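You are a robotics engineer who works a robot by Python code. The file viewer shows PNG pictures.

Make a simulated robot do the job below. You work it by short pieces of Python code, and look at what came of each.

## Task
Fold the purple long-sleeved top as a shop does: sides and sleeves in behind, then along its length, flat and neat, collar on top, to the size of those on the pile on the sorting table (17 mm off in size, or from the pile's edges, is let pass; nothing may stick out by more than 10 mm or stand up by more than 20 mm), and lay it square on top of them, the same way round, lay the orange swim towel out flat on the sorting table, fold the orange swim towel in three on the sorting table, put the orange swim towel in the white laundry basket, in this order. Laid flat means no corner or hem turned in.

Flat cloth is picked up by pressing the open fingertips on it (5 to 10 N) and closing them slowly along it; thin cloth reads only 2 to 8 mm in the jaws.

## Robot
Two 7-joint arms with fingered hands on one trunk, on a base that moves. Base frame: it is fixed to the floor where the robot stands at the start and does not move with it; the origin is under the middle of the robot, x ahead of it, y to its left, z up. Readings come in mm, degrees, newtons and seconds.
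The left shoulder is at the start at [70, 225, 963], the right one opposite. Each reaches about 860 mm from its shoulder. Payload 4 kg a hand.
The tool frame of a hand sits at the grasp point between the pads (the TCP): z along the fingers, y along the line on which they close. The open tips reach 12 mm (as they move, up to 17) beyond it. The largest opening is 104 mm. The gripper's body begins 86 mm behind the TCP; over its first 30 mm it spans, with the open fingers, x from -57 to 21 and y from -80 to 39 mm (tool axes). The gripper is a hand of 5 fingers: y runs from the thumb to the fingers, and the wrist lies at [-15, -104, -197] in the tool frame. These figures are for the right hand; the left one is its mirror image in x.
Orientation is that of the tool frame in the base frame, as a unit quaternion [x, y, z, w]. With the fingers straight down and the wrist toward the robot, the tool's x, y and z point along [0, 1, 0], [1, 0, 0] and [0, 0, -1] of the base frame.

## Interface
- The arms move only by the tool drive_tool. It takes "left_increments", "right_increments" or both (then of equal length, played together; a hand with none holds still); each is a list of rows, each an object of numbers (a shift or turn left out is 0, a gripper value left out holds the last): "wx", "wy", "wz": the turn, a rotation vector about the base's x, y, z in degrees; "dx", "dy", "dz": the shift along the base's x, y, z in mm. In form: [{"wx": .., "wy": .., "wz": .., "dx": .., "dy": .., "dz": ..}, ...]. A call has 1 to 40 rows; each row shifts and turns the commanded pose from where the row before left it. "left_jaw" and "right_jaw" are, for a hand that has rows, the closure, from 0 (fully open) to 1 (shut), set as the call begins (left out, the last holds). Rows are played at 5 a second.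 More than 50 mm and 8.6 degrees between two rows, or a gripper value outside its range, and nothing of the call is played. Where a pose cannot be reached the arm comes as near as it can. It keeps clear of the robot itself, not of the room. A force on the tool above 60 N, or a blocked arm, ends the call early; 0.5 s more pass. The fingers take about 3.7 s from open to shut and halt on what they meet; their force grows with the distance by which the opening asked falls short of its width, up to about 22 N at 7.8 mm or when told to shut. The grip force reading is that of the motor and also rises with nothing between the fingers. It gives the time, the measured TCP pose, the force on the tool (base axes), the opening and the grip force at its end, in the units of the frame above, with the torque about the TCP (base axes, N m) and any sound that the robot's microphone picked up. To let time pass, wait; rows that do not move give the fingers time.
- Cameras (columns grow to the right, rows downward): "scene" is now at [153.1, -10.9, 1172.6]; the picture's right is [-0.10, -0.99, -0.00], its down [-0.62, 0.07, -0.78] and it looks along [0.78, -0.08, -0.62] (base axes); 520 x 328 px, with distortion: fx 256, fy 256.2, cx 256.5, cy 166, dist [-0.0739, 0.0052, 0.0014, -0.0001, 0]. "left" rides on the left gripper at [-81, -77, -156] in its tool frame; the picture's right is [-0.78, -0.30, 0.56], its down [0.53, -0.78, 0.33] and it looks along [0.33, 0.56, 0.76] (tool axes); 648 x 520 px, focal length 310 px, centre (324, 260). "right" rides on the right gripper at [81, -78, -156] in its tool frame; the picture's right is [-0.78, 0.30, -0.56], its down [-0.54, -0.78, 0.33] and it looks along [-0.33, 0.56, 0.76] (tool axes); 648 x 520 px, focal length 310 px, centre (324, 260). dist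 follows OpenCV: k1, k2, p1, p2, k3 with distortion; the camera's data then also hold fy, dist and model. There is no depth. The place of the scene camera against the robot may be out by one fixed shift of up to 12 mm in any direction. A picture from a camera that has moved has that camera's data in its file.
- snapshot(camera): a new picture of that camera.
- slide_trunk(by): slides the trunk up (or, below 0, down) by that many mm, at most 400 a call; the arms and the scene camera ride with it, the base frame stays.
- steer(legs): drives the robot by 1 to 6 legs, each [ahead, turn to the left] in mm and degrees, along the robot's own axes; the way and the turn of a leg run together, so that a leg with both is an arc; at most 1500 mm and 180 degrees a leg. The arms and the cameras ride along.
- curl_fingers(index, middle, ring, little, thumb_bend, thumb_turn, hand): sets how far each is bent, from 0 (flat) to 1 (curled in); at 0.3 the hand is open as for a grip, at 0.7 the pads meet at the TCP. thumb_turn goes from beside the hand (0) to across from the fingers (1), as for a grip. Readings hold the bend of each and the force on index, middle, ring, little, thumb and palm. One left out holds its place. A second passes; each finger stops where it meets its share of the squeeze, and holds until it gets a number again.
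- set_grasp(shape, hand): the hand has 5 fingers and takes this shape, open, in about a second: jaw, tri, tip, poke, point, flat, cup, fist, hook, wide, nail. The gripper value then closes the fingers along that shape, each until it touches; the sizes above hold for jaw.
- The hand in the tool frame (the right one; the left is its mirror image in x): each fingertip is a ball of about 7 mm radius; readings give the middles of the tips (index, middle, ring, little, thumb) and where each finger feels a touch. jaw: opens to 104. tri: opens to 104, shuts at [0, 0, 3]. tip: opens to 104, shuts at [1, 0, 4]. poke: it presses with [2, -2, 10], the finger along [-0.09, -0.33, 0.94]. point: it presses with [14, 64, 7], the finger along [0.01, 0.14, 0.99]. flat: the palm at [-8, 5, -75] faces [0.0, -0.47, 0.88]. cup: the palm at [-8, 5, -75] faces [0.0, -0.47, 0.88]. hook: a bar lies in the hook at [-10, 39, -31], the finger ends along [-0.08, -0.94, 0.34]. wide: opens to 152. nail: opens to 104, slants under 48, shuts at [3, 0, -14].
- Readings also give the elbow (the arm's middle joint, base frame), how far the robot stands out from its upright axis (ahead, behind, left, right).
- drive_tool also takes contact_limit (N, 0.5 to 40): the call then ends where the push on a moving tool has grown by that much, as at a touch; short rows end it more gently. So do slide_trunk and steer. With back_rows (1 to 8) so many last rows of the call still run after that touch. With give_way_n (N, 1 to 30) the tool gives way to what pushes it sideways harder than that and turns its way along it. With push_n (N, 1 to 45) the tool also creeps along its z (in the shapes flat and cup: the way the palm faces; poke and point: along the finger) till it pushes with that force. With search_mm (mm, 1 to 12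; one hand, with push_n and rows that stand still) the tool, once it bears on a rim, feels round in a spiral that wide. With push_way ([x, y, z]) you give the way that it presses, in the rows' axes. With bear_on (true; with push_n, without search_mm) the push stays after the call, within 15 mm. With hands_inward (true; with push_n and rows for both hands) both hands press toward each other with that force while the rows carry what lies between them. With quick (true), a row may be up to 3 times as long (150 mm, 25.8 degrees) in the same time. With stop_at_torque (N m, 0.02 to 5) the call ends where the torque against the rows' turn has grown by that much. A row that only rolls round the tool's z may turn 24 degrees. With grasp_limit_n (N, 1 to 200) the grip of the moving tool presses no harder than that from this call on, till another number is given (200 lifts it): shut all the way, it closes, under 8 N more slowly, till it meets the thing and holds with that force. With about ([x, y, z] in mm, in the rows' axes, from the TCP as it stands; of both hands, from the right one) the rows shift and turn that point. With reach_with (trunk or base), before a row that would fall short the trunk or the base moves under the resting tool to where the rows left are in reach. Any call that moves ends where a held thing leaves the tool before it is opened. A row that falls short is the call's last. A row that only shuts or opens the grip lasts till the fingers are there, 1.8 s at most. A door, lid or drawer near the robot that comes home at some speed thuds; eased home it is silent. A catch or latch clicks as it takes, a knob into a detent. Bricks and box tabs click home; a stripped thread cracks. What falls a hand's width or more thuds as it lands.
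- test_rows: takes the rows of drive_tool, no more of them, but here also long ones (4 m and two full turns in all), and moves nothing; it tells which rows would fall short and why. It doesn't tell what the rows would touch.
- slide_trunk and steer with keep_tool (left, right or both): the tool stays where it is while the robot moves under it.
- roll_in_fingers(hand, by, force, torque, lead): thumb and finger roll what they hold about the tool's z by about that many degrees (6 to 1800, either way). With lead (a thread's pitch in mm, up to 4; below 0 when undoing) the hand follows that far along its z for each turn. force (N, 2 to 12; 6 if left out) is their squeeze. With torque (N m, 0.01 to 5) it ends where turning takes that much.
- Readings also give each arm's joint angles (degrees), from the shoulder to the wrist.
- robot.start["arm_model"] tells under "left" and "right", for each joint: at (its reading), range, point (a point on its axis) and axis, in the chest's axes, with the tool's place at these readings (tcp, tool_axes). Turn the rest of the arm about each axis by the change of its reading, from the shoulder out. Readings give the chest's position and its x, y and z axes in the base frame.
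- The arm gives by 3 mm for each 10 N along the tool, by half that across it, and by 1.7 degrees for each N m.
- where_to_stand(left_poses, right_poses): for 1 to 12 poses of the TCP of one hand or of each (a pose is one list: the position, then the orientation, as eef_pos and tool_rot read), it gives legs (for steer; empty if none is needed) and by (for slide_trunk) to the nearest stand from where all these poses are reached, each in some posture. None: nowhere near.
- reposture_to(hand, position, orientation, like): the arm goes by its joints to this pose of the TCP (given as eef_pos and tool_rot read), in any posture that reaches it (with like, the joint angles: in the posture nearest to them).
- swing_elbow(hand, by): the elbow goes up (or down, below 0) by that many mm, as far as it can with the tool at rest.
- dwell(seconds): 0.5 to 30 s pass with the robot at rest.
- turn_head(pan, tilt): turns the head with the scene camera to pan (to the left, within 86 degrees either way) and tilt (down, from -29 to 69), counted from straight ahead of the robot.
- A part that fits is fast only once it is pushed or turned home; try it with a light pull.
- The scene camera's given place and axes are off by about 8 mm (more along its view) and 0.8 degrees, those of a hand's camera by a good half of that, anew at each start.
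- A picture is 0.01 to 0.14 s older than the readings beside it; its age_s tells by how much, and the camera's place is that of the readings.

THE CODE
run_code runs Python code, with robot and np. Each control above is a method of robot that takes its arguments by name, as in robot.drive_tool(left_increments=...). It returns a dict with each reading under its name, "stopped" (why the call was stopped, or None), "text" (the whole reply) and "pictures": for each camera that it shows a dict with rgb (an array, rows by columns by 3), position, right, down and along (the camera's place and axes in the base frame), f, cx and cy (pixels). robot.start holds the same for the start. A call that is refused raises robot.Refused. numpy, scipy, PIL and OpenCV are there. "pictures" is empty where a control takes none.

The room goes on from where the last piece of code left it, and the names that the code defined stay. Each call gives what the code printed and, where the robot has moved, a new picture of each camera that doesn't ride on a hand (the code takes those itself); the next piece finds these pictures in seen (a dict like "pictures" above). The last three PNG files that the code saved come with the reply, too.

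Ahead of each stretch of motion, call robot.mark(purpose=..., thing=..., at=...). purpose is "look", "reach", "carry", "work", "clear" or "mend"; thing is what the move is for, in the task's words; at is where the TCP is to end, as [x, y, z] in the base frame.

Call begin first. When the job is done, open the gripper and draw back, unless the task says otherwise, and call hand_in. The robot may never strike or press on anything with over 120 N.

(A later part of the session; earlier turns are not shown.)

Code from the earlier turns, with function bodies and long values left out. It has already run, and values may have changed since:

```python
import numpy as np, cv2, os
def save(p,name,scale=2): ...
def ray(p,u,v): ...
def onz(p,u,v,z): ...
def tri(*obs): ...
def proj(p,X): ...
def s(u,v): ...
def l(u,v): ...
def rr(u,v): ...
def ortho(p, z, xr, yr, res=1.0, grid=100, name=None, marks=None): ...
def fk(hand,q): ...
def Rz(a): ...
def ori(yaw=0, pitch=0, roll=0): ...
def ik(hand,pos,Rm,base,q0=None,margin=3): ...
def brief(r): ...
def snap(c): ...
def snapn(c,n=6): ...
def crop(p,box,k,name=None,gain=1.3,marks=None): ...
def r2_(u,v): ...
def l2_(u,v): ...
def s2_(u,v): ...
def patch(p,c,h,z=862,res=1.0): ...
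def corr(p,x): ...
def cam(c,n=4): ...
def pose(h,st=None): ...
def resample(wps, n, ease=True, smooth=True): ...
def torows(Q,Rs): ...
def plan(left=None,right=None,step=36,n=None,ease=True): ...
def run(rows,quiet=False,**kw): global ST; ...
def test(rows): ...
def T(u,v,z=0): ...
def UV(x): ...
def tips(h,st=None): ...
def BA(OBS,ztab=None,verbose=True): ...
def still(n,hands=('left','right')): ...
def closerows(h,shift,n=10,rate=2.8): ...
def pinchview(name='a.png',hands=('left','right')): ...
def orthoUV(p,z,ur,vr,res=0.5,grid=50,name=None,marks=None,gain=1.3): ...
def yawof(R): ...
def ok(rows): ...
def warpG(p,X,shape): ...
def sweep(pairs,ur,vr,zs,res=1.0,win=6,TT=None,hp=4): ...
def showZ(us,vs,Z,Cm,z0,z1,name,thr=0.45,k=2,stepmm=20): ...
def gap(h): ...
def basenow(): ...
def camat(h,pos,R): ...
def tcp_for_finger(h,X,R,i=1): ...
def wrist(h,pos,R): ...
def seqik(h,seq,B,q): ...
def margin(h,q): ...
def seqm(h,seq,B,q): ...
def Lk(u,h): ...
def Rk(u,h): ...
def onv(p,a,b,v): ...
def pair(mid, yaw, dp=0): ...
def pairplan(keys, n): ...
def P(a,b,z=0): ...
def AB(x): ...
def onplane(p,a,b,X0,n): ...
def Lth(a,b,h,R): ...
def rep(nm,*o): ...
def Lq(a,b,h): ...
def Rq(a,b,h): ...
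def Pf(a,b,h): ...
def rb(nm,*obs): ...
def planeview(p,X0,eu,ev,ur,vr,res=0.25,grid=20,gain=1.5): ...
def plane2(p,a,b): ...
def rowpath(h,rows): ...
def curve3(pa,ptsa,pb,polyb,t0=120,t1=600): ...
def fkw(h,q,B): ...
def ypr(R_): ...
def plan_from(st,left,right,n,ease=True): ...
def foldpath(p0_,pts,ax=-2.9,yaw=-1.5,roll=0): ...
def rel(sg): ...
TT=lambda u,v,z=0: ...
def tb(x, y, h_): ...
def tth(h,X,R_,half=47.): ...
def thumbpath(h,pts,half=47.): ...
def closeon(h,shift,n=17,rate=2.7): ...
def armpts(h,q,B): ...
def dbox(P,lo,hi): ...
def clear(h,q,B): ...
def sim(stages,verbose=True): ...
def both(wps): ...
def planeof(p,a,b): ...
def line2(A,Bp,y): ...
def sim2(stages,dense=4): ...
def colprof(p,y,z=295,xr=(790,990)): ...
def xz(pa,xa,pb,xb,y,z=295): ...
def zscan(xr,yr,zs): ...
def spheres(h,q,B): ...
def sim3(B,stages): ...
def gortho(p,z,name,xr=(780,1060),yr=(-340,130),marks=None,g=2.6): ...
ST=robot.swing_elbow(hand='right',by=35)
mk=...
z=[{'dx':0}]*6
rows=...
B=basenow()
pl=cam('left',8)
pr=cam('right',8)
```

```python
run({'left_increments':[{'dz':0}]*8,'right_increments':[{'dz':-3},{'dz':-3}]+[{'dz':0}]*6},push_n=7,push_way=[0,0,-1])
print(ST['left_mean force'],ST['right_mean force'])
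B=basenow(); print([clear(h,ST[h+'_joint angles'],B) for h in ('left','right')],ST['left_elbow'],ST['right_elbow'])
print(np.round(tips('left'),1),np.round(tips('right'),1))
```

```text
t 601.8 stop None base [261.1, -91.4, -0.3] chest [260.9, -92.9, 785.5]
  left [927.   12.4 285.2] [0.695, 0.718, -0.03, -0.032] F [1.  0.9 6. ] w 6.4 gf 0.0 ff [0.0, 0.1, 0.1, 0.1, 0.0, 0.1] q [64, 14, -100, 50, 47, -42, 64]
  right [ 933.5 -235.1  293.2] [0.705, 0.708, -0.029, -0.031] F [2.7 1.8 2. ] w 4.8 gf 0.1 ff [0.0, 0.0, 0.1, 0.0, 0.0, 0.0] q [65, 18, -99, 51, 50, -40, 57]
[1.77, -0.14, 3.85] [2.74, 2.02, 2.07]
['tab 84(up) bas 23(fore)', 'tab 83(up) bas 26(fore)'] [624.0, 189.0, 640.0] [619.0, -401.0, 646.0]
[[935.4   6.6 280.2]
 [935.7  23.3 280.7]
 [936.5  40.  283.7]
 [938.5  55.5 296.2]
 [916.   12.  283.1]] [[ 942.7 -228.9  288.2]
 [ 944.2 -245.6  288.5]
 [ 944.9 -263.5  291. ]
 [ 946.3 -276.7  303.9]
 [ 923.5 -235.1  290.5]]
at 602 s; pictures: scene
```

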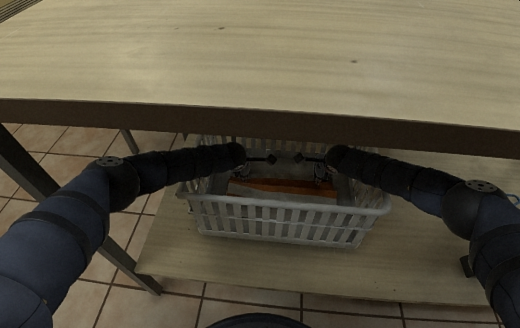

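```python
sim3(basenow(),[(968,285,-4),(943,285,-1.5),(916,285,-1)])
run({'left_increments':[{'dz':0}]*6,'right_increments':[{'dz':-3},{'dz':-3}]+[{'dz':0}]*4},push_n=7,push_way=[0,0,-1])
if ST['stopped'] is None and ST['left_ft_force'][2]>3.5 and ST['right_ft_force'][2]>4.5:
    rows={'left_increments':[{'dx':41/8,'wy':-1/8}]*8,'right_increments':[{'dx':35/8,'wy':-1/8}]*8}
    if ok(rows): run(rows,push_n=7,push_way=[0,0,-1])
B=basenow(); print([clear(h,ST[h+'_joint angles'],B) for h in ('left','right')],ST['left_elbow'],ST['right_elbow'])
print(np.round(tips('left'),1),np.round(tips('right'),1),ypr(pose('left')[1]),ypr(pose('right')[1]))
pl=cam('left',8); pr=cam('right',8)
mk=lambda h:np.array([[t[0],t[1],282] for t in tips(h)])
gortho(pl,283,'l.png',marks=mk('left')); gortho(pr,283,'r.png',marks=mk('right'));
```

```text
l (968, 285, -4) err 0 m 27 el [625, 137, 633] tab 87(up) bas 15(knuck)
  l (943, 285, -1.5) err 0 m 36 el [620, 184, 633] tab 88(up) bas 17(fore)
  l (916, 285, -1) err 0 m 41 el [613, 211, 631] tab 91(up) bas 7(fore)
  r (968, 285, -4) err 0 m 30 el [622, -350, 635] tab 87(up) bas 14(knuck)
  r (943, 285, -1.5) err 0 m 40 el [613, -396, 633] tab 90(up) bas 18(fore)
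  r (916, 285, -1) err 0 m 45 el [603, -423, 632] tab 94(up) bas 6(fore)
t 603.5 stop None base [261.1, -91.4, -0.3] chest [260.7, -92.9, 785.5]
  left [926.7  12.6 285.1] [0.695, 0.718, -0.03, -0.031] F [1.3 0.4 6.9] w 4.2 gf 0.1 ff [0.1, 0.0, 0.1, 0.0, 0.1, 0.0] q [64, 14, -100, 50, 47, -42, 64]
  right [ 933.7 -234.7  286.5] [0.705, 0.708, -0.029, -0.031] F [1.8 0.6 4.9] w 8.4 gf 1.8 ff [0.1, 0.0, 0.1, 0.0, 0.0, 0.0] q [64, 17, -99, 50, 50, -39, 56]
t 605.6 stop None base [261.1, -91.4, -0.3] chest [260.1, -92.8, 785.5]
  left [967.4  11.9 284.3] [0.694, 0.719, -0.026, -0.025] F [-1.7 -3.4  7.3] w 6.2 gf 0.0 ff [0.1, 0.0, 0.0, 0.0, 0.0, 0.0] q [63, 4, -96, 28, 57, -36, 47]
  right [ 968.7 -234.4  285.4] [0.705, 0.708, -0.026, -0.023] F [-0.3  0.3  7.8] w 0.0 gf 0.5 ff [0.1, 0.0, 0.1, 0.1, 0.0, 0.1] q [63, 8, -96, 31, 60, -34, 42]
['tab 88(up) bas 16(knuck)', 'tab 88(up) bas 15(knuck)'] [625.0, 132.0, 633.0] [623.0, -348.0, 634.0]
[[978.    6.  279.7]
 [976.9  23.1 279.5]
 [976.8  39.6 282.8]
 [978.6  55.1 295.3]
 [956.2  12.2 282.8]] [[ 973.6 -228.5  281.3]
 [ 974.3 -245.   280.5]
 [ 969.4 -262.5  284.5]
 [ 972.7 -277.8  296.6]
 [ 958.4 -234.5  282.8]] [ 2. -4. -0.] [ 0. -4. -0.]
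at 606 s; pictures: scene, l.png, r.png
```

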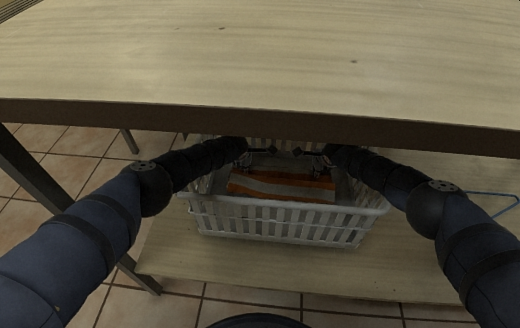

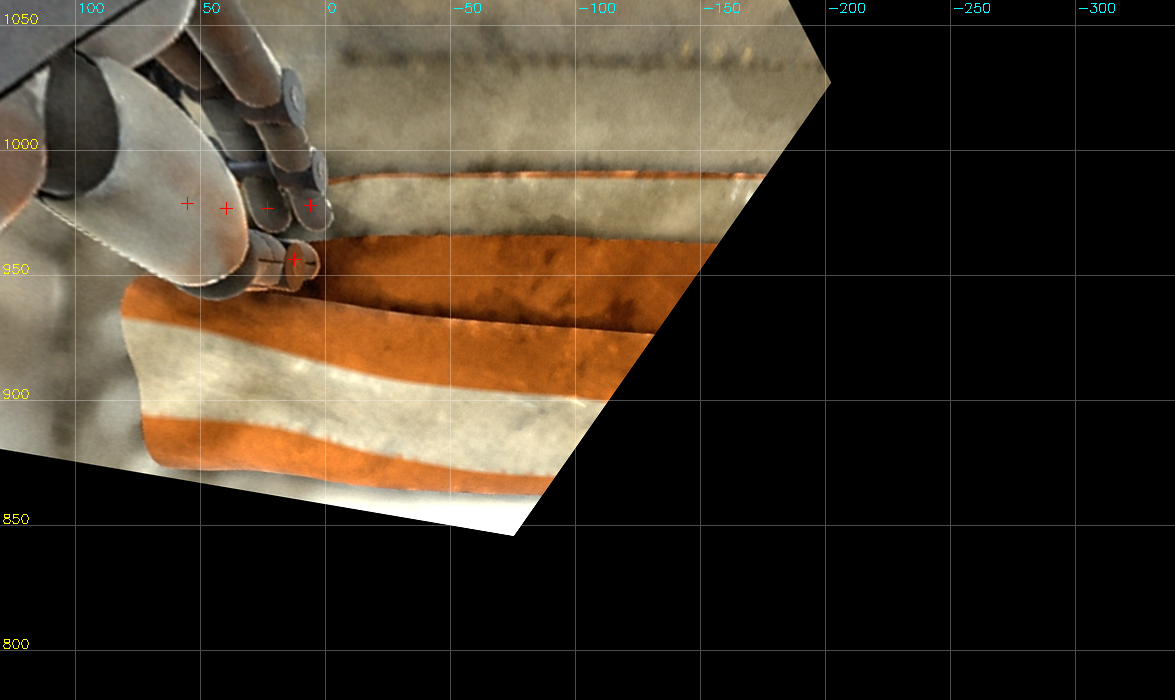

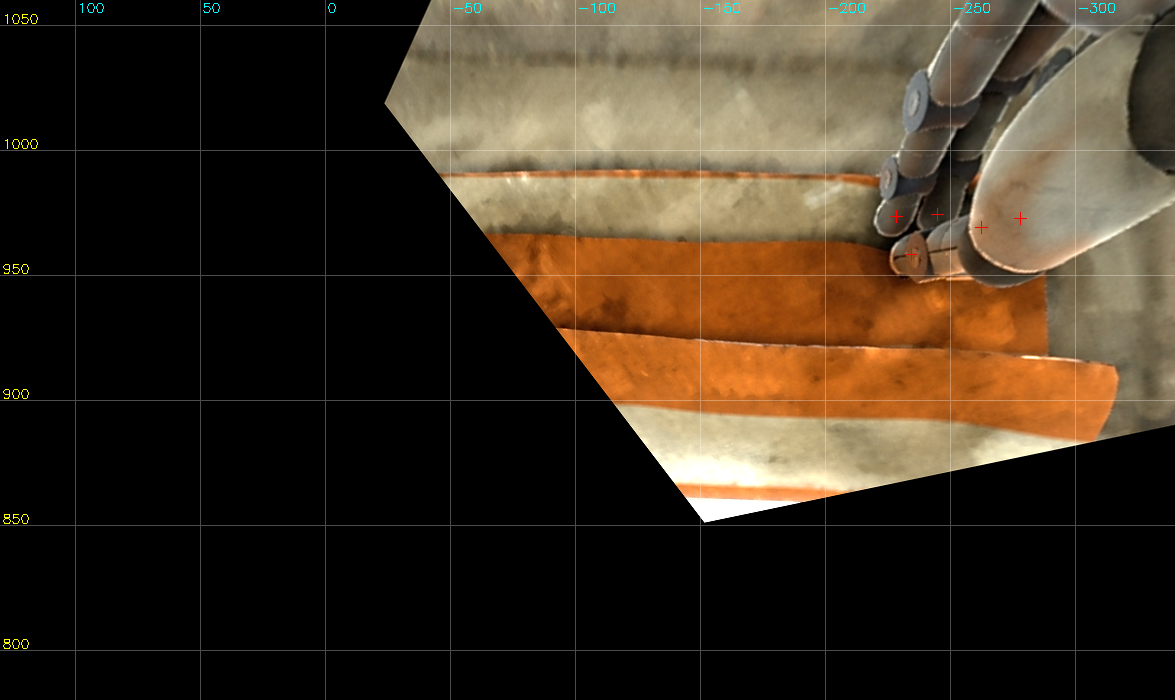

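```python
robot.mark(purpose='mend',thing='orange swim towel',at=[918,-111,286])
r=[{'dx':-24/8,'wy':-2.0/8}]*8
rows={'left_increments':r,'right_increments':r}
if ok(rows): run(rows,push_n=6,push_way=[0,0,-1],left_jaw=0.5,right_jaw=0.5)
B=basenow(); print([clear(h,ST[h+'_joint angles'],B) for h in ('left','right')],ST['left_elbow'],ST['right_elbow'])
print(np.round(tips('left'),1),np.round(tips('right'),1))
pl=cam('left',8); pr=cam('right',8)
gortho(pl,283,'l.png',marks=mk('left')); gortho(pr,283,'r.png',marks=mk('right'));
```

```text
t 607.7 stop None base [261.0, -91.4, -0.3] chest [260.4, -92.8, 785.5]
  left [943.7  11.6 282.9] [0.694, 0.72, -0.016, -0.011] F [ 0.7 -1.7  7.5] w 51.2 gf 0.0 ff [0.0, 0.1, 0.1, 0.0, 0.0, 0.1] q [63, 12, -99, 45, 44, -39, 64]
  right [ 945.2 -234.9  284.7] [0.706, 0.708, -0.012, -0.014] F [3.2 1.5 6.2] w 51.2 gf 0.1 ff [0.1, 0.0, 0.0, 0.0, 0.0, 0.1] q [63, 16, -98, 47, 47, -36, 58]
['tab 88(up) bas 19(fore)', 'tab 88(up) bas 19(fore)'] [622.0, 177.0, 634.0] [617.0, -391.0, 637.0]
[[978.3   6.8 277.3]
 [975.7  23.3 278.3]
 [976.1  40.7 280.5]
 [978.8  56.1 292.7]
 [912.   10.2 282.5]] [[ 977.9 -227.6  279.7]
 [ 978.7 -246.4  279.4]
 [ 977.9 -263.3  282.7]
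 [ 982.  -277.   295.7]
 [ 911.8 -235.6  282.3]]
at 608 s; pictures: scene, l.png, r.png
```

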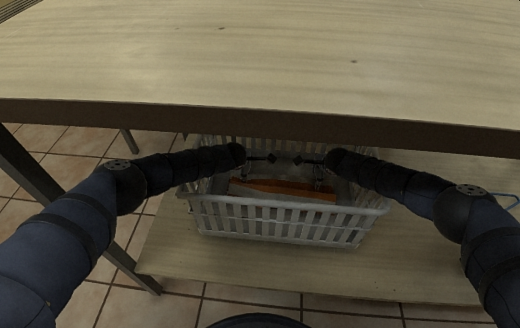

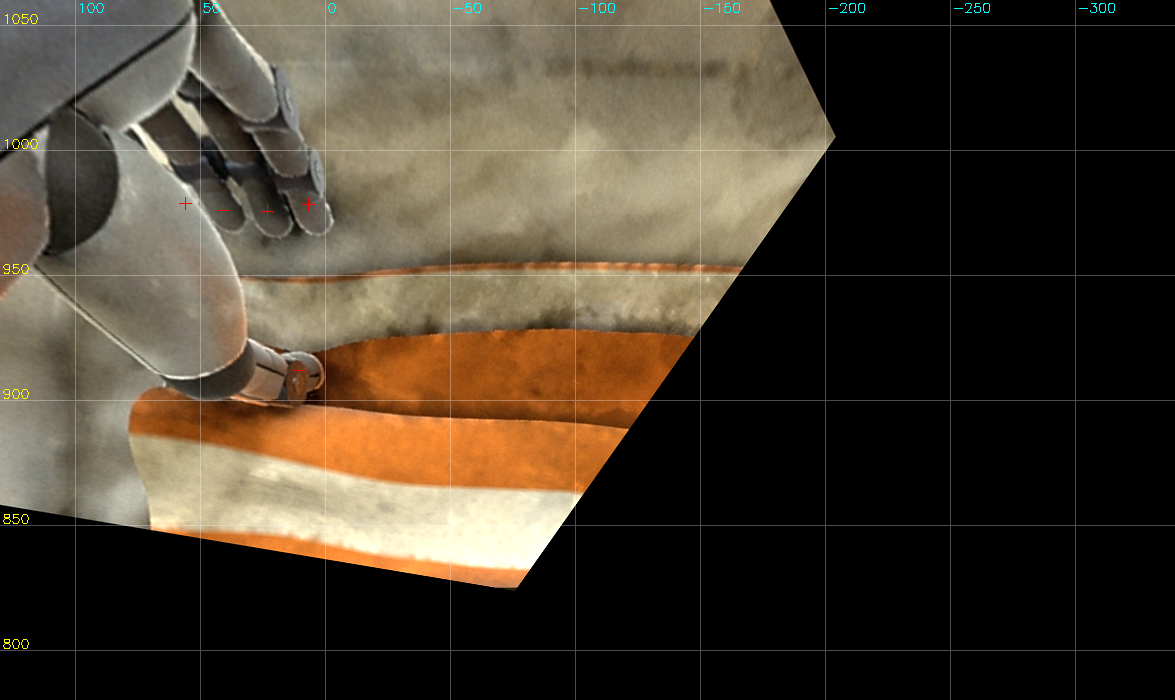

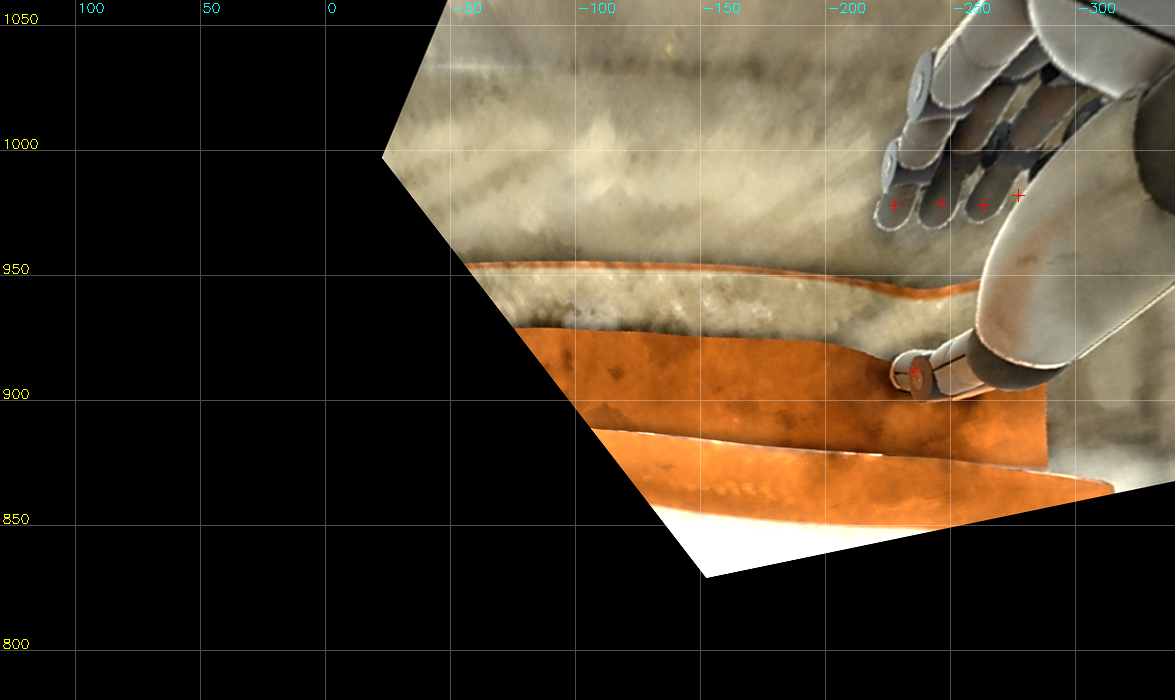

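```python
robot.mark(purpose='mend',thing='orange swim towel',at=[923,-113,305])
pL,RL_=pose('left'); pR,RR_=pose('right')
rows=plan(left=[(pL+[0,0,18],ori(1,-4,0)),((925,4,307),ori(1,-15,0))],right=[(pR+[0,0,18],ori(0,-4,0)),((922,-232,307),ori(0,-15,0))],n=9)
if ok(rows): run(rows,left_jaw=0.93,right_jaw=0.93)
B=basenow(); print([clear(h,ST[h+'_joint angles'],B) for h in ('left','right')],ST['left_elbow'],ST['right_elbow'])
print(np.round(tips('left'),1),np.round(tips('right'),1))
pl=cam('left',8); pr=cam('right',8)
mk=lambda h:np.array([[t[0],t[1],288] for t in tips(h)])
gortho(pl,288,'l.png',marks=mk('left')); gortho(pr,288,'r.png',marks=mk('right'));
```

```text
t 610.0 stop None base [261.1, -91.4, -0.3] chest [261.4, -92.8, 785.4]
  left [923.8   5.1 302.9] [0.696, 0.707, -0.092, -0.092] F [-0.3 -0.8  1.4] w 8.0 gf 0.0 ff [0.0, 0.0, 0.0, 0.0, 0.0, 0.0] q [65, 9, -94, 41, 62, -50, 45]
  right [ 921.3 -231.6  303.7] [0.701, 0.702, -0.091, -0.092] F [1.7 2.  2. ] w 6.8 gf 0.1 ff [0.0, 0.0, 0.0, 0.1, 0.1, 0.0] q [66, 15, -94, 45, 64, -48, 42]
['tab 79(up) bas 47(fore)', 'tab 79(up) bas 44(fore)'] [630.0, 165.0, 647.0] [624.0, -385.0, 650.0]
[[932.8  -1.6 296.2]
 [933.6  16.5 296.3]
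 [934.   33.6 299.3]
 [938.8  48.2 311.8]
 [912.4   5.2 301.9]] [[ 931.2 -225.9  297.7]
 [ 930.1 -242.4  297.3]
 [ 933.  -258.6  301.3]
 [ 937.  -275.1  311.8]
 [ 908.6 -231.8  303.9]]
at 610 s; pictures: scene, l.png, r.png
```

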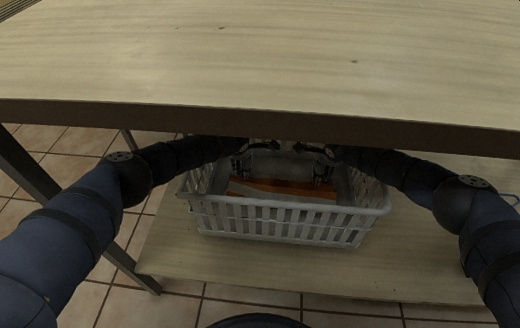

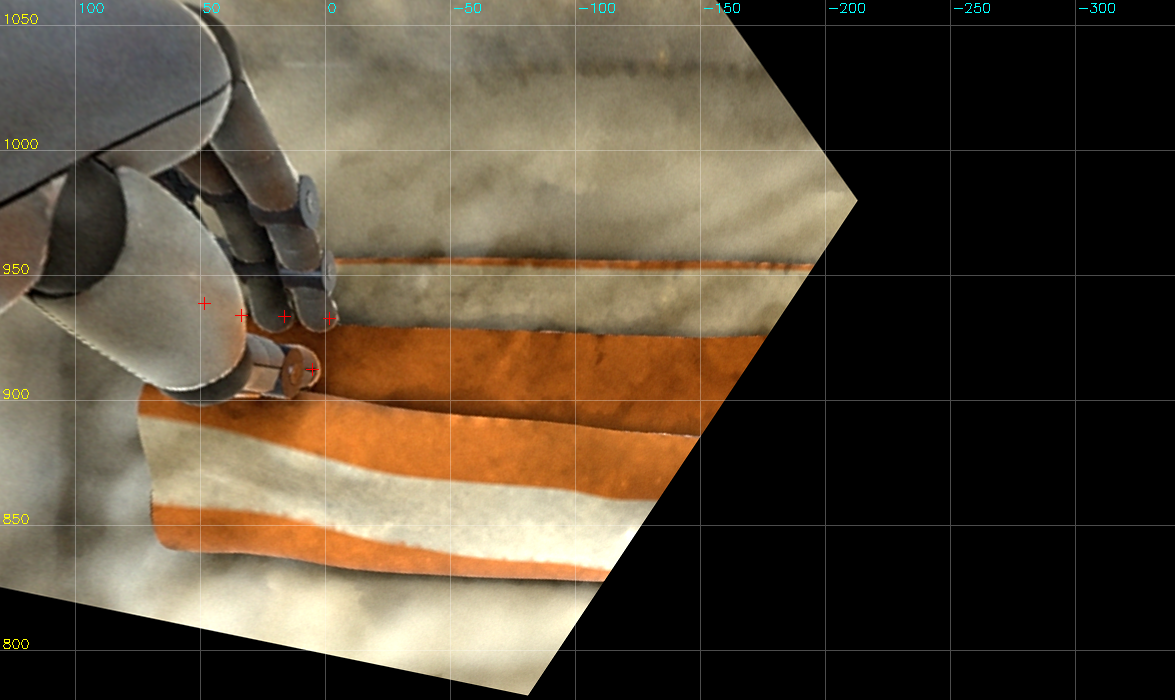

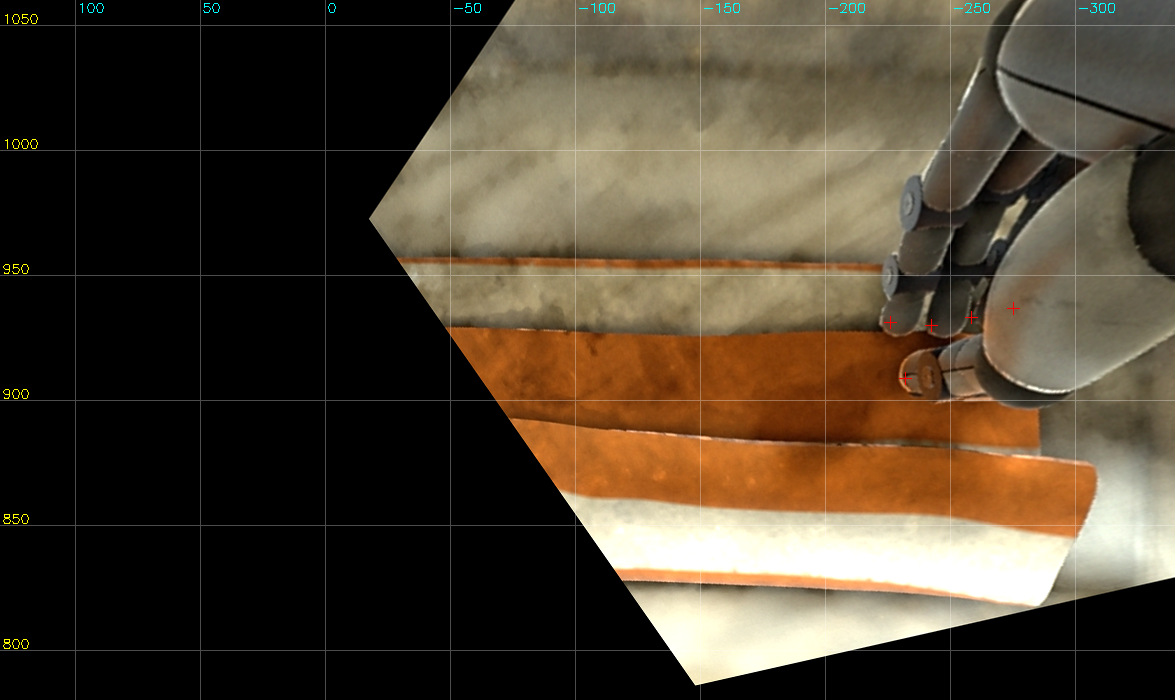

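```python
robot.mark(purpose='mend',thing='orange swim towel',at=[912,-113,287])
rows={'left_increments':[{'dx':5},{'dx':5},{'dz':-5},{'dz':-5},{'dz':-3}],'right_increments':[{'dx':4.5},{'dx':4.5},{'dz':-5},{'dz':-5},{'dz':-3}]}
if ok(rows):
    run(rows)
    z=[{'dx':0}]*5
    run({'left_increments':z,'right_increments':z},push_n=7,push_way=[0,0,-1])
print(np.round(tips('left'),1),np.round(tips('right'),1))
pl=cam('left',8); pr=cam('right',8)
mk=lambda h:np.array([[t[0],t[1],282] for t in tips(h)])
gortho(pl,283,'l.png',marks=mk('left')); gortho(pr,283,'r.png',marks=mk('right'));
```

```text
t 611.6 stop None base [261.1, -91.4, -0.3] chest [261.4, -92.8, 785.5]
  left [934.    5.  289.6] [0.696, 0.707, -0.092, -0.092] F [ 1.2 -0.8  1.3] w 8.0 gf 0.1 ff [0.0, 0.0, 0.0, 0.0, 0.1, 0.1] q [64, 5, -92, 31, 65, -47, 38]
  right [ 930.3 -231.9  290.1] [0.7, 0.702, -0.092, -0.092] F [0.8 1.3 1.7] w 6.8 gf 0.1 ff [0.0, 0.0, 0.1, 0.0, 0.0, 0.0] q [64, 11, -93, 37, 66, -46, 36]
t 613.1 stop None base [261.0, -91.4, -0.3] chest [260.6, -92.8, 785.5]
  left [935.    5.1 285.3] [0.695, 0.707, -0.091, -0.091] F [-0.2 -2.5  3. ] w 6.2 gf 0.0 ff [0.0, 0.0, 0.1, 0.0, 0.0, 0.1] q [63, 3, -92, 28, 65, -46, 36]
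  right [ 931.  -232.   285.2] [0.701, 0.702, -0.092, -0.092] F [ 0.1 -0.7  5.4] w 6.0 gf 0.1 ff [0.0, 0.0, 0.0, 0.1, 0.0, 0.0] q [63, 10, -92, 34, 66, -46, 35]
[[942.2  -0.4 279.6]
 [943.3  16.8 279.1]
 [945.   33.1 283. ]
 [950.   48.2 294.3]
 [922.    5.5 285.2]] [[ 940.1 -225.9  278.7]
 [ 939.8 -242.8  278.8]
 [ 942.7 -259.   282.8]
 [ 946.7 -275.5  293.3]
 [ 918.3 -232.2  285.4]]
at 613 s; pictures: scene, l.png, r.png
```

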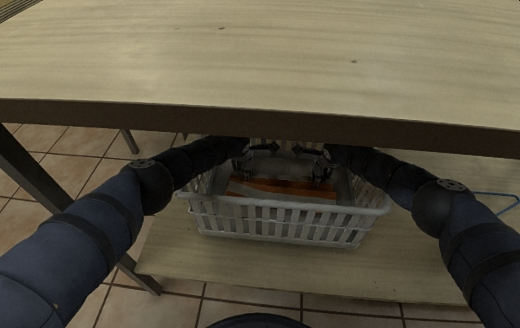

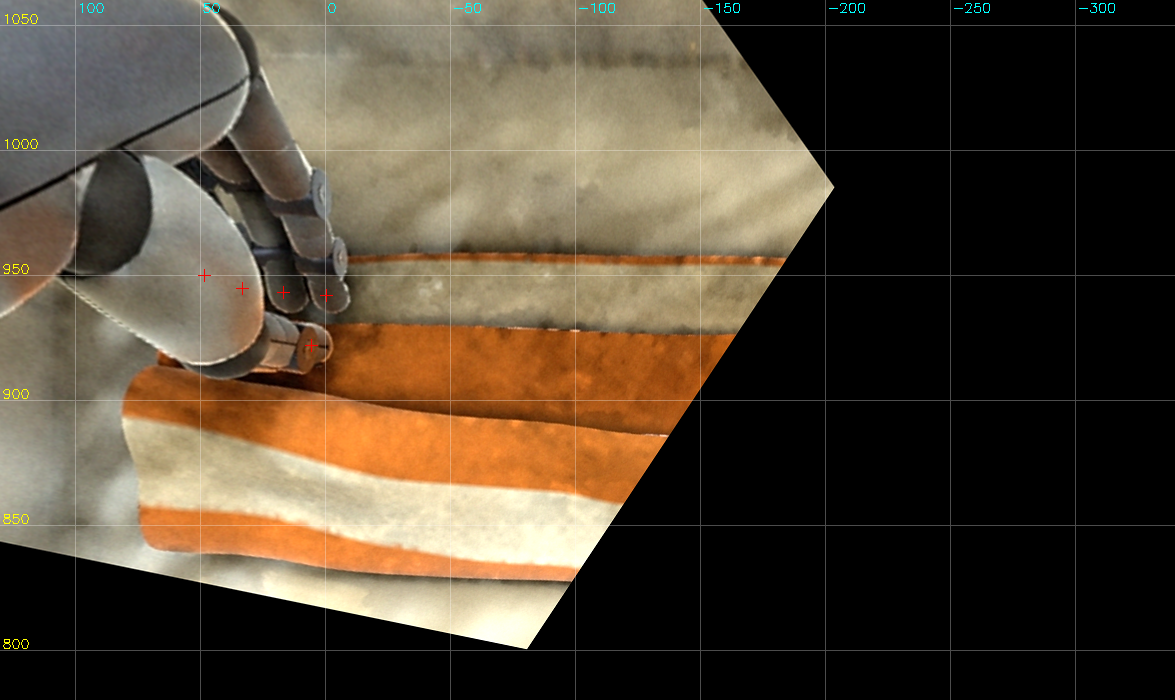

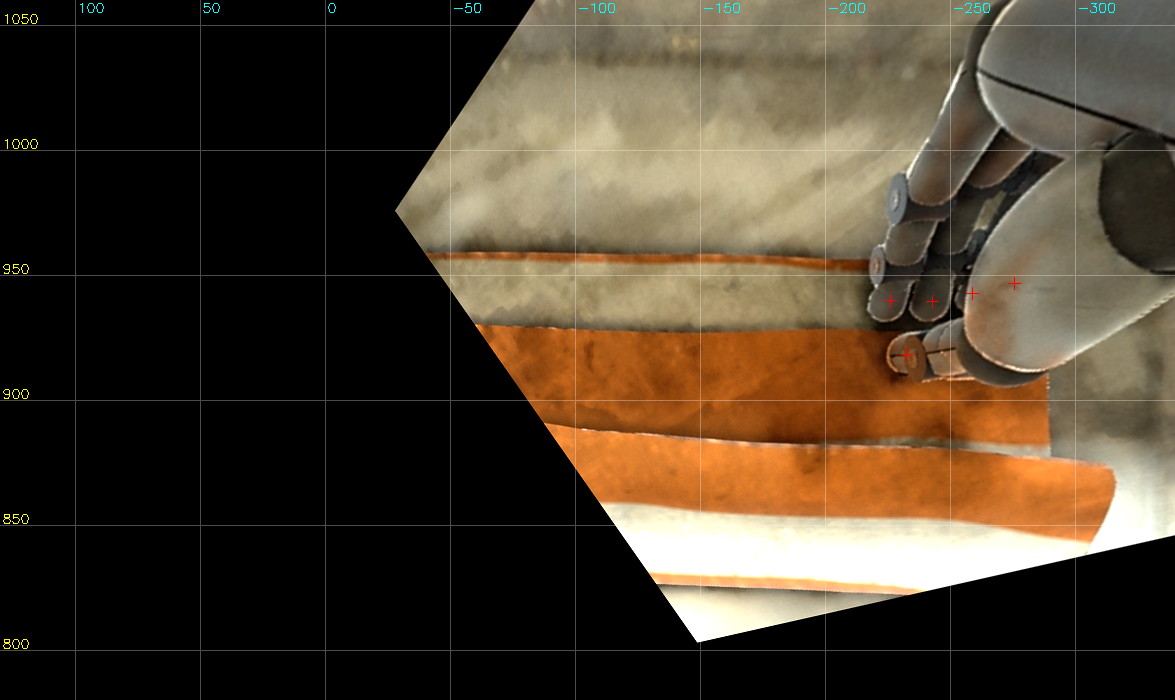

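```python
z=[{'dx':0}]*3
run({'left_increments':z,'right_increments':z},push_n=7.5,push_way=[0,0,-1],quiet=True)
print(ST['left_ft_force'],ST['right_ft_force'],pose('left')[0],pose('right')[0])
P=[-15,-14.5,-12.2,-10.5,-9.3,-8.6]
r=[{'dx':-13/5,'wy':-(P[i+1]-P[i])} for i in range(5)]
run({'left_increments':r,'right_increments':r},push_n=7.5,push_way=[0,0,-1],left_jaw=0.68,right_jaw=0.68)
print(np.round(tips('left'),1),np.round(tips('right'),1))
pl=cam('left',8); pr=cam('right',8)
gortho(pl,283,'l.png',marks=mk('left')); gortho(pr,283,'r.png',marks=mk('right'));
```

```text
[-1.7, -1.1, 6.8] [1.3, 0.3, 4.5] [935.    4.6 284.1] [ 931.  -231.6  284.4]
t 615.7 stop None base [261.1, -91.4, -0.3] chest [260.5, -92.9, 785.5]
  left [923.3   4.7 284.8] [0.7, 0.71, -0.05, -0.05] F [ 1.8 -2.2  7.1] w 24.4 gf 5.1 ff [0.0, 0.1, 0.0, 0.0, 0.1, 0.0] q [63, 12, -97, 47, 51, -44, 56]
  right [ 918.5 -231.1  284.1] [0.706, 0.705, -0.051, -0.051] F [2.6 1.3 6.1] w 30.8 gf 10.0 ff [0.0, 0.1, 0.0, 0.0, 0.1, 0.0] q [63, 17, -96, 51, 52, -43, 54]
[[941.5  -0.1 280. ]
 [942.4  15.7 279.4]
 [941.1  32.1 281.9]
 [944.4  49.  294. ]
 [916.5   3.  287.4]] [[ 936.9 -225.1  279.5]
 [ 939.1 -241.8  278.8]
 [ 939.5 -259.5  281.4]
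 [ 942.6 -274.   292.8]
 [ 907.9 -230.7  286.8]]
at 616 s; pictures: scene, l.png, r.png
```

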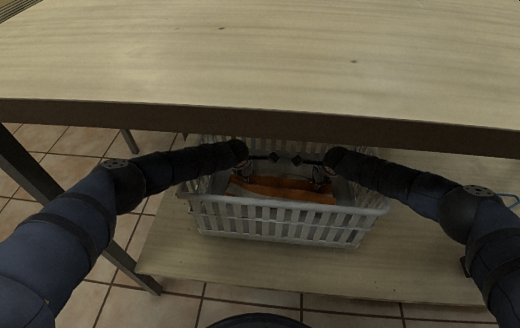

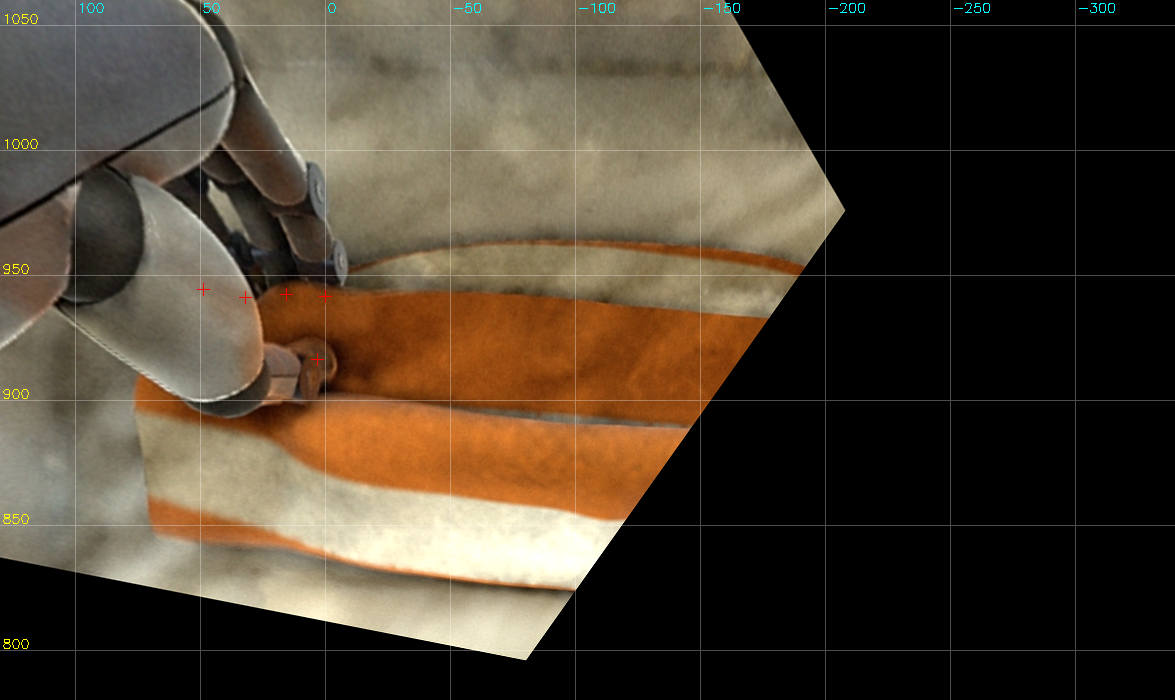

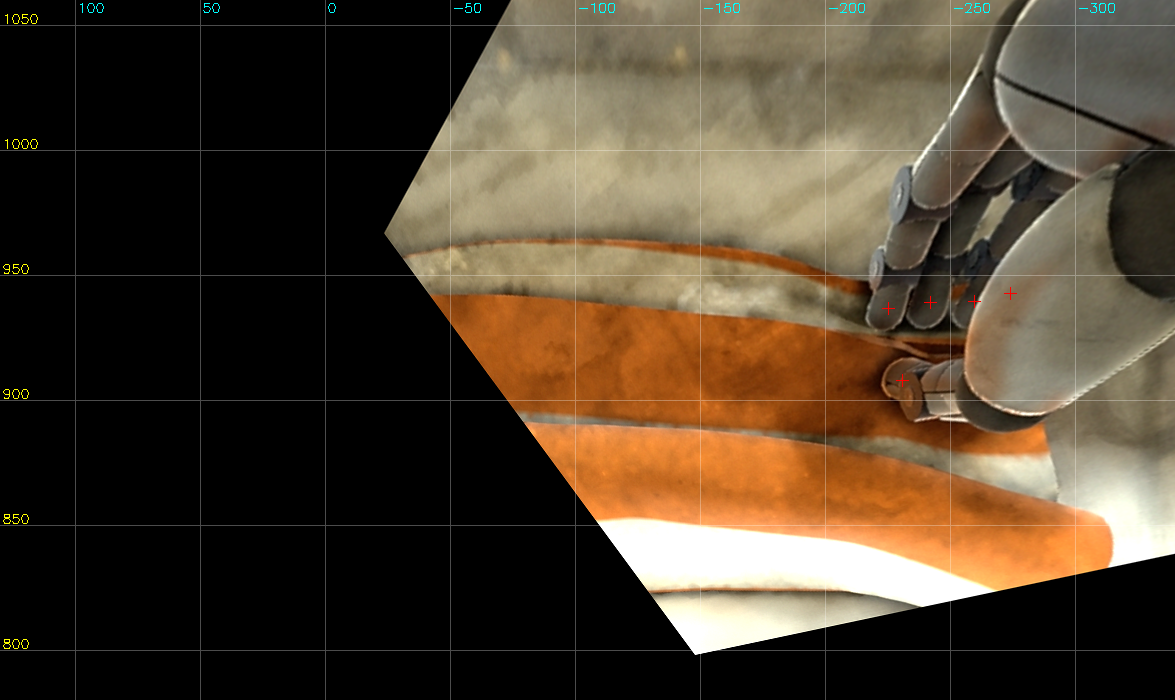

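```python
print(ST['text'][:2600])
crop(pl,(230,200,430,400),6,'l.png',3.0); crop(pr,(220,200,420,400),6,'r.png',3.0)
ps=cam('scene'); crop(ps,(200,130,370,230),7,'s.png',2.4)
```

```text
time: 615.7
left_eef_pos: [923.3, 4.7, 284.8]
left_tool_rot: [0.7, 0.71, -0.05, -0.05]
left_ft_force: [1.8, -2.2, 7.1]
left_moment: [0.76, 0.07, 0.23]
left_grip_width: 24.4
left_finger_force: 5.1
left_shape: jaw
left_bend: [0.62, 0.61, 0.61, 0.62, 0.63, 1.0]
left_finger forces: [0.0, 0.1, 0.0, 0.0, 0.1, 0.0]
left_fingertips: [[-5.1, 18.6, 2.2], [10.7, 19.8, 2.6], [27.1, 18.4, 0.3], [44.0, 20.2, -12.1], [-1.6, -7.1, -1.6]]
left_joint angles: [63.2, 11.8, -96.6, 46.7, 51.1, -44.2, 56.5]
left_elbow: [623.0, 179.0, 636.0]
right_eef_pos: [918.5, -231.1, 284.1]
right_tool_rot: [0.706, 0.705, -0.051, -0.051]
right_ft_force: [2.6, 1.3, 6.1]
right_moment: [0.1, 0.35, 0.16]
right_grip_width: 30.8
right_finger_force: 10.0
right_shape: jaw
right_bend: [0.62, 0.6, 0.59, 0.6, 0.61, 1.0]
right_finger forces: [0.0, 0.1, 0.0, 0.0, 0.1, 0.0]
right_fingertips: [[6.0, 18.9, 1.9], [-10.7, 21.2, 2.3], [-28.4, 21.2, -0.3], [-42.9, 22.7, -12.1], [0.4, -10.9, -1.1]]
right_joint angles: [62.9, 17.4, -96.1, 51.0, 51.8, -42.7, 53.9]
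right_elbow: [615.0, -399.0, 638.0]
left joints allow a turn about the tool's z of: [20.0, -40.0]
right joints allow a turn about the tool's z of: [50.0, -20.0]
trunk travel left (down, up): [-280.0, 660.0]
robot x, y, heading: [261.1, -91.4, -0.3]
stands out: [720.0, 270.0, 340.0, 380.0]
chest position: [260.5, -92.9, 785.5]
chest axes: [[1.0, -0.0035, 0.0014], [0.0035, 1.0, 0.0001], [-0.0014, -0.0001, 1.0]]
head pan, tilt: [5.1, 50.0]
at 616 s; pictures: l.png, r.png, s.png
```

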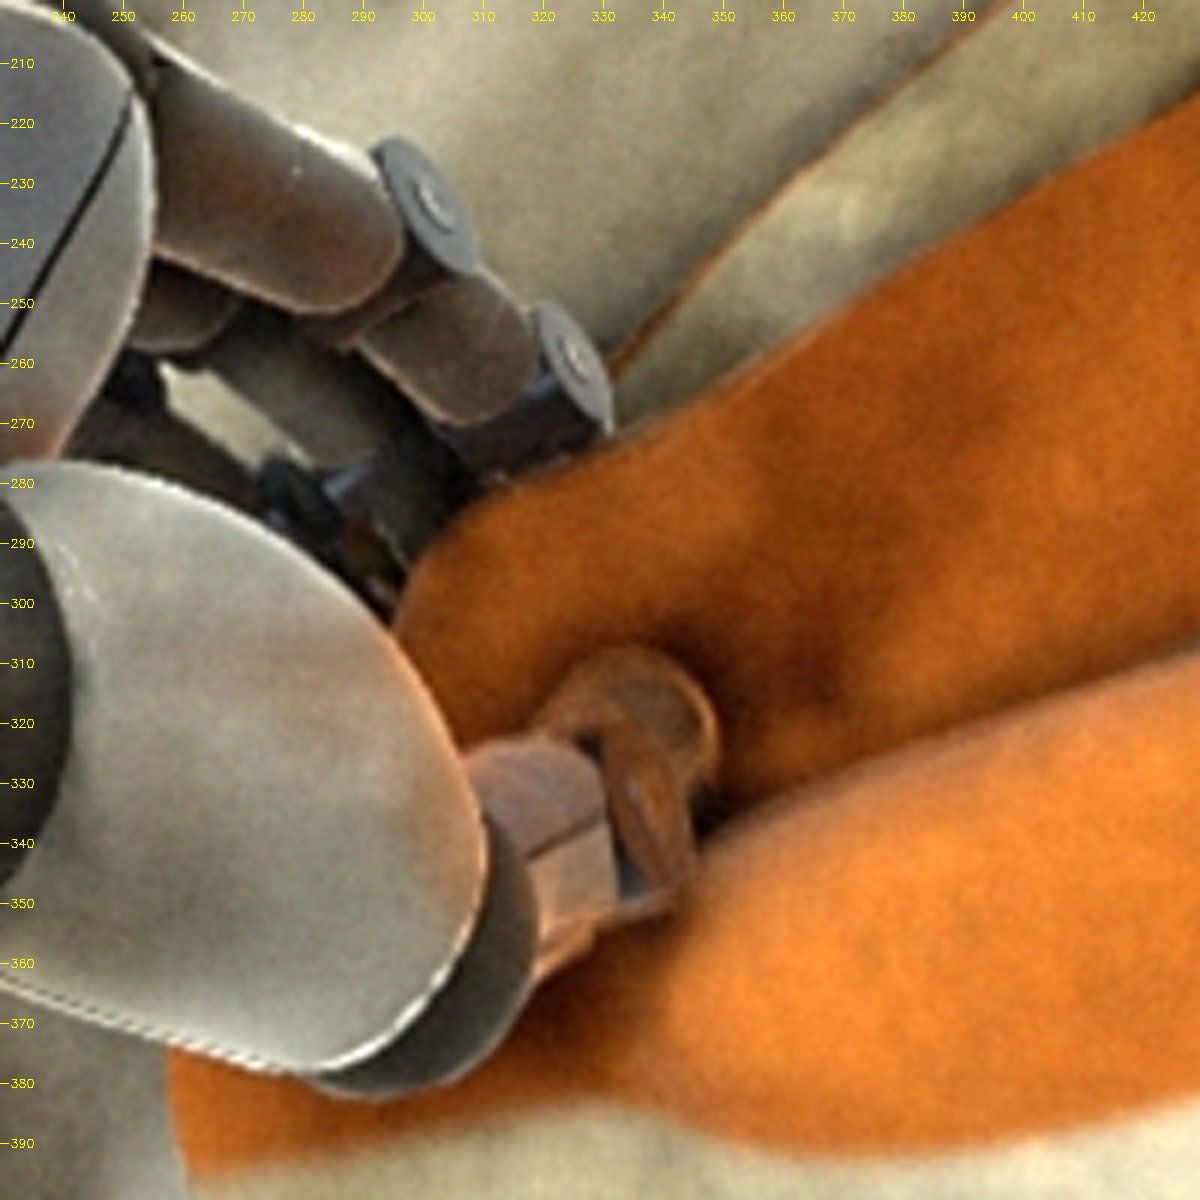

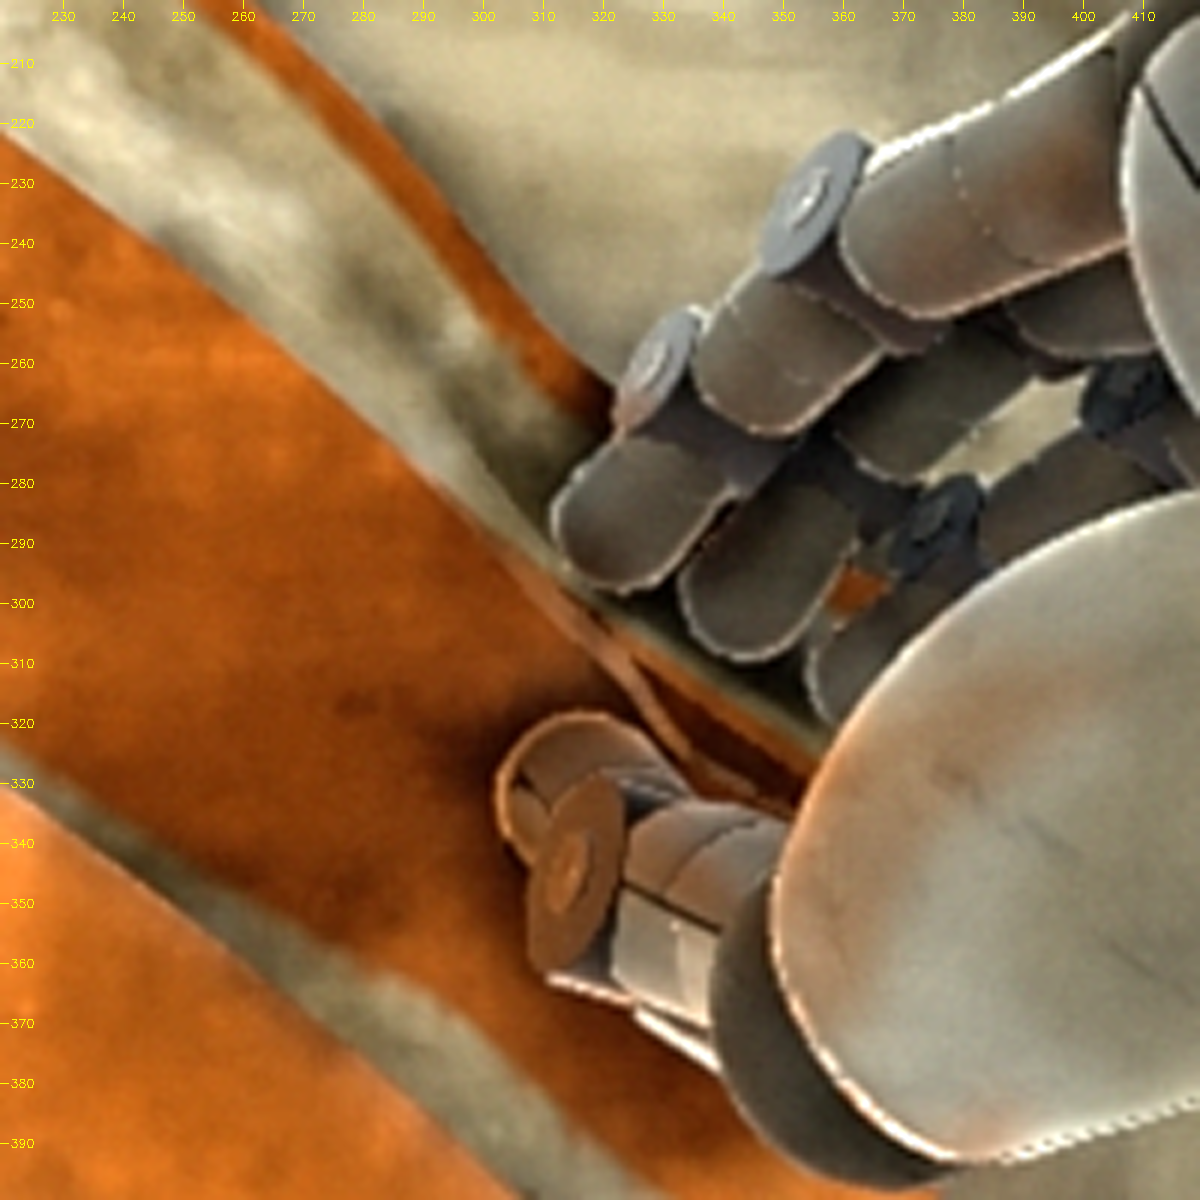

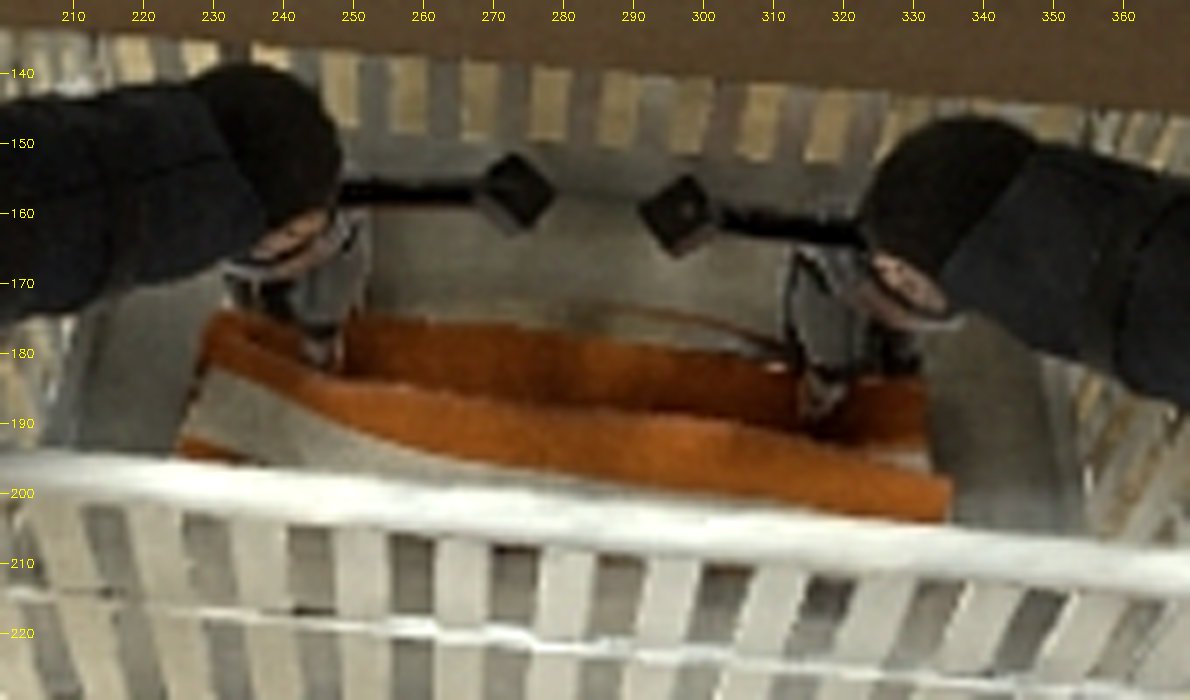

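```python
robot.mark(purpose='mend',thing='orange swim towel',at=[921,-113,291])
r=[{'dz':2.5,'wy':1.5}]*4
rows={'left_increments':r,'right_increments':r}
if ok(rows): run(rows)
print(np.round(tips('left'),1),np.round(tips('right'),1))
pl=cam('left',8); pr=cam('right',8)
gortho(pl,286,'l.png',marks=mk('left')); gortho(pr,286,'r.png',marks=mk('right'));
ps=cam('scene'); crop(ps,(200,130,370,230),7,'s.png',2.4);
```

```text
t 618.1 stop None base [261.1, -91.4, -0.3] chest [261.4, -92.8, 785.4]
  left [922.1   5.8 290.4] [0.697, 0.706, -0.089, -0.089] F [ 0.8 -0.6  1. ] w 21.6 gf 0.3 ff [0.0, 0.0, 0.0, 0.1, 0.0, 0.0] q [64, 9, -93, 40, 61, -48, 45]
  right [ 916.8 -231.9  291.6] [0.702, 0.701, -0.089, -0.09] F [1.1 2.1 0.4] w 24.4 gf 0.9 ff [0.1, 0.0, 0.1, 0.1, 0.1, 0.0] q [64, 15, -94, 45, 62, -47, 43]
[[940.   -0.3 281.8]
 [938.1  17.1 282. ]
 [935.4  33.1 285.8]
 [940.1  49.6 297.7]
 [905.5   5.4 291.7]] [[ 935.3 -225.9  282.6]
 [ 934.5 -242.4  282.9]
 [ 929.7 -259.7  287.9]
 [ 936.4 -275.1  298.9]
 [ 897.5 -232.1  294.4]]
at 618 s; pictures: scene, l.png, r.png, s.png
```

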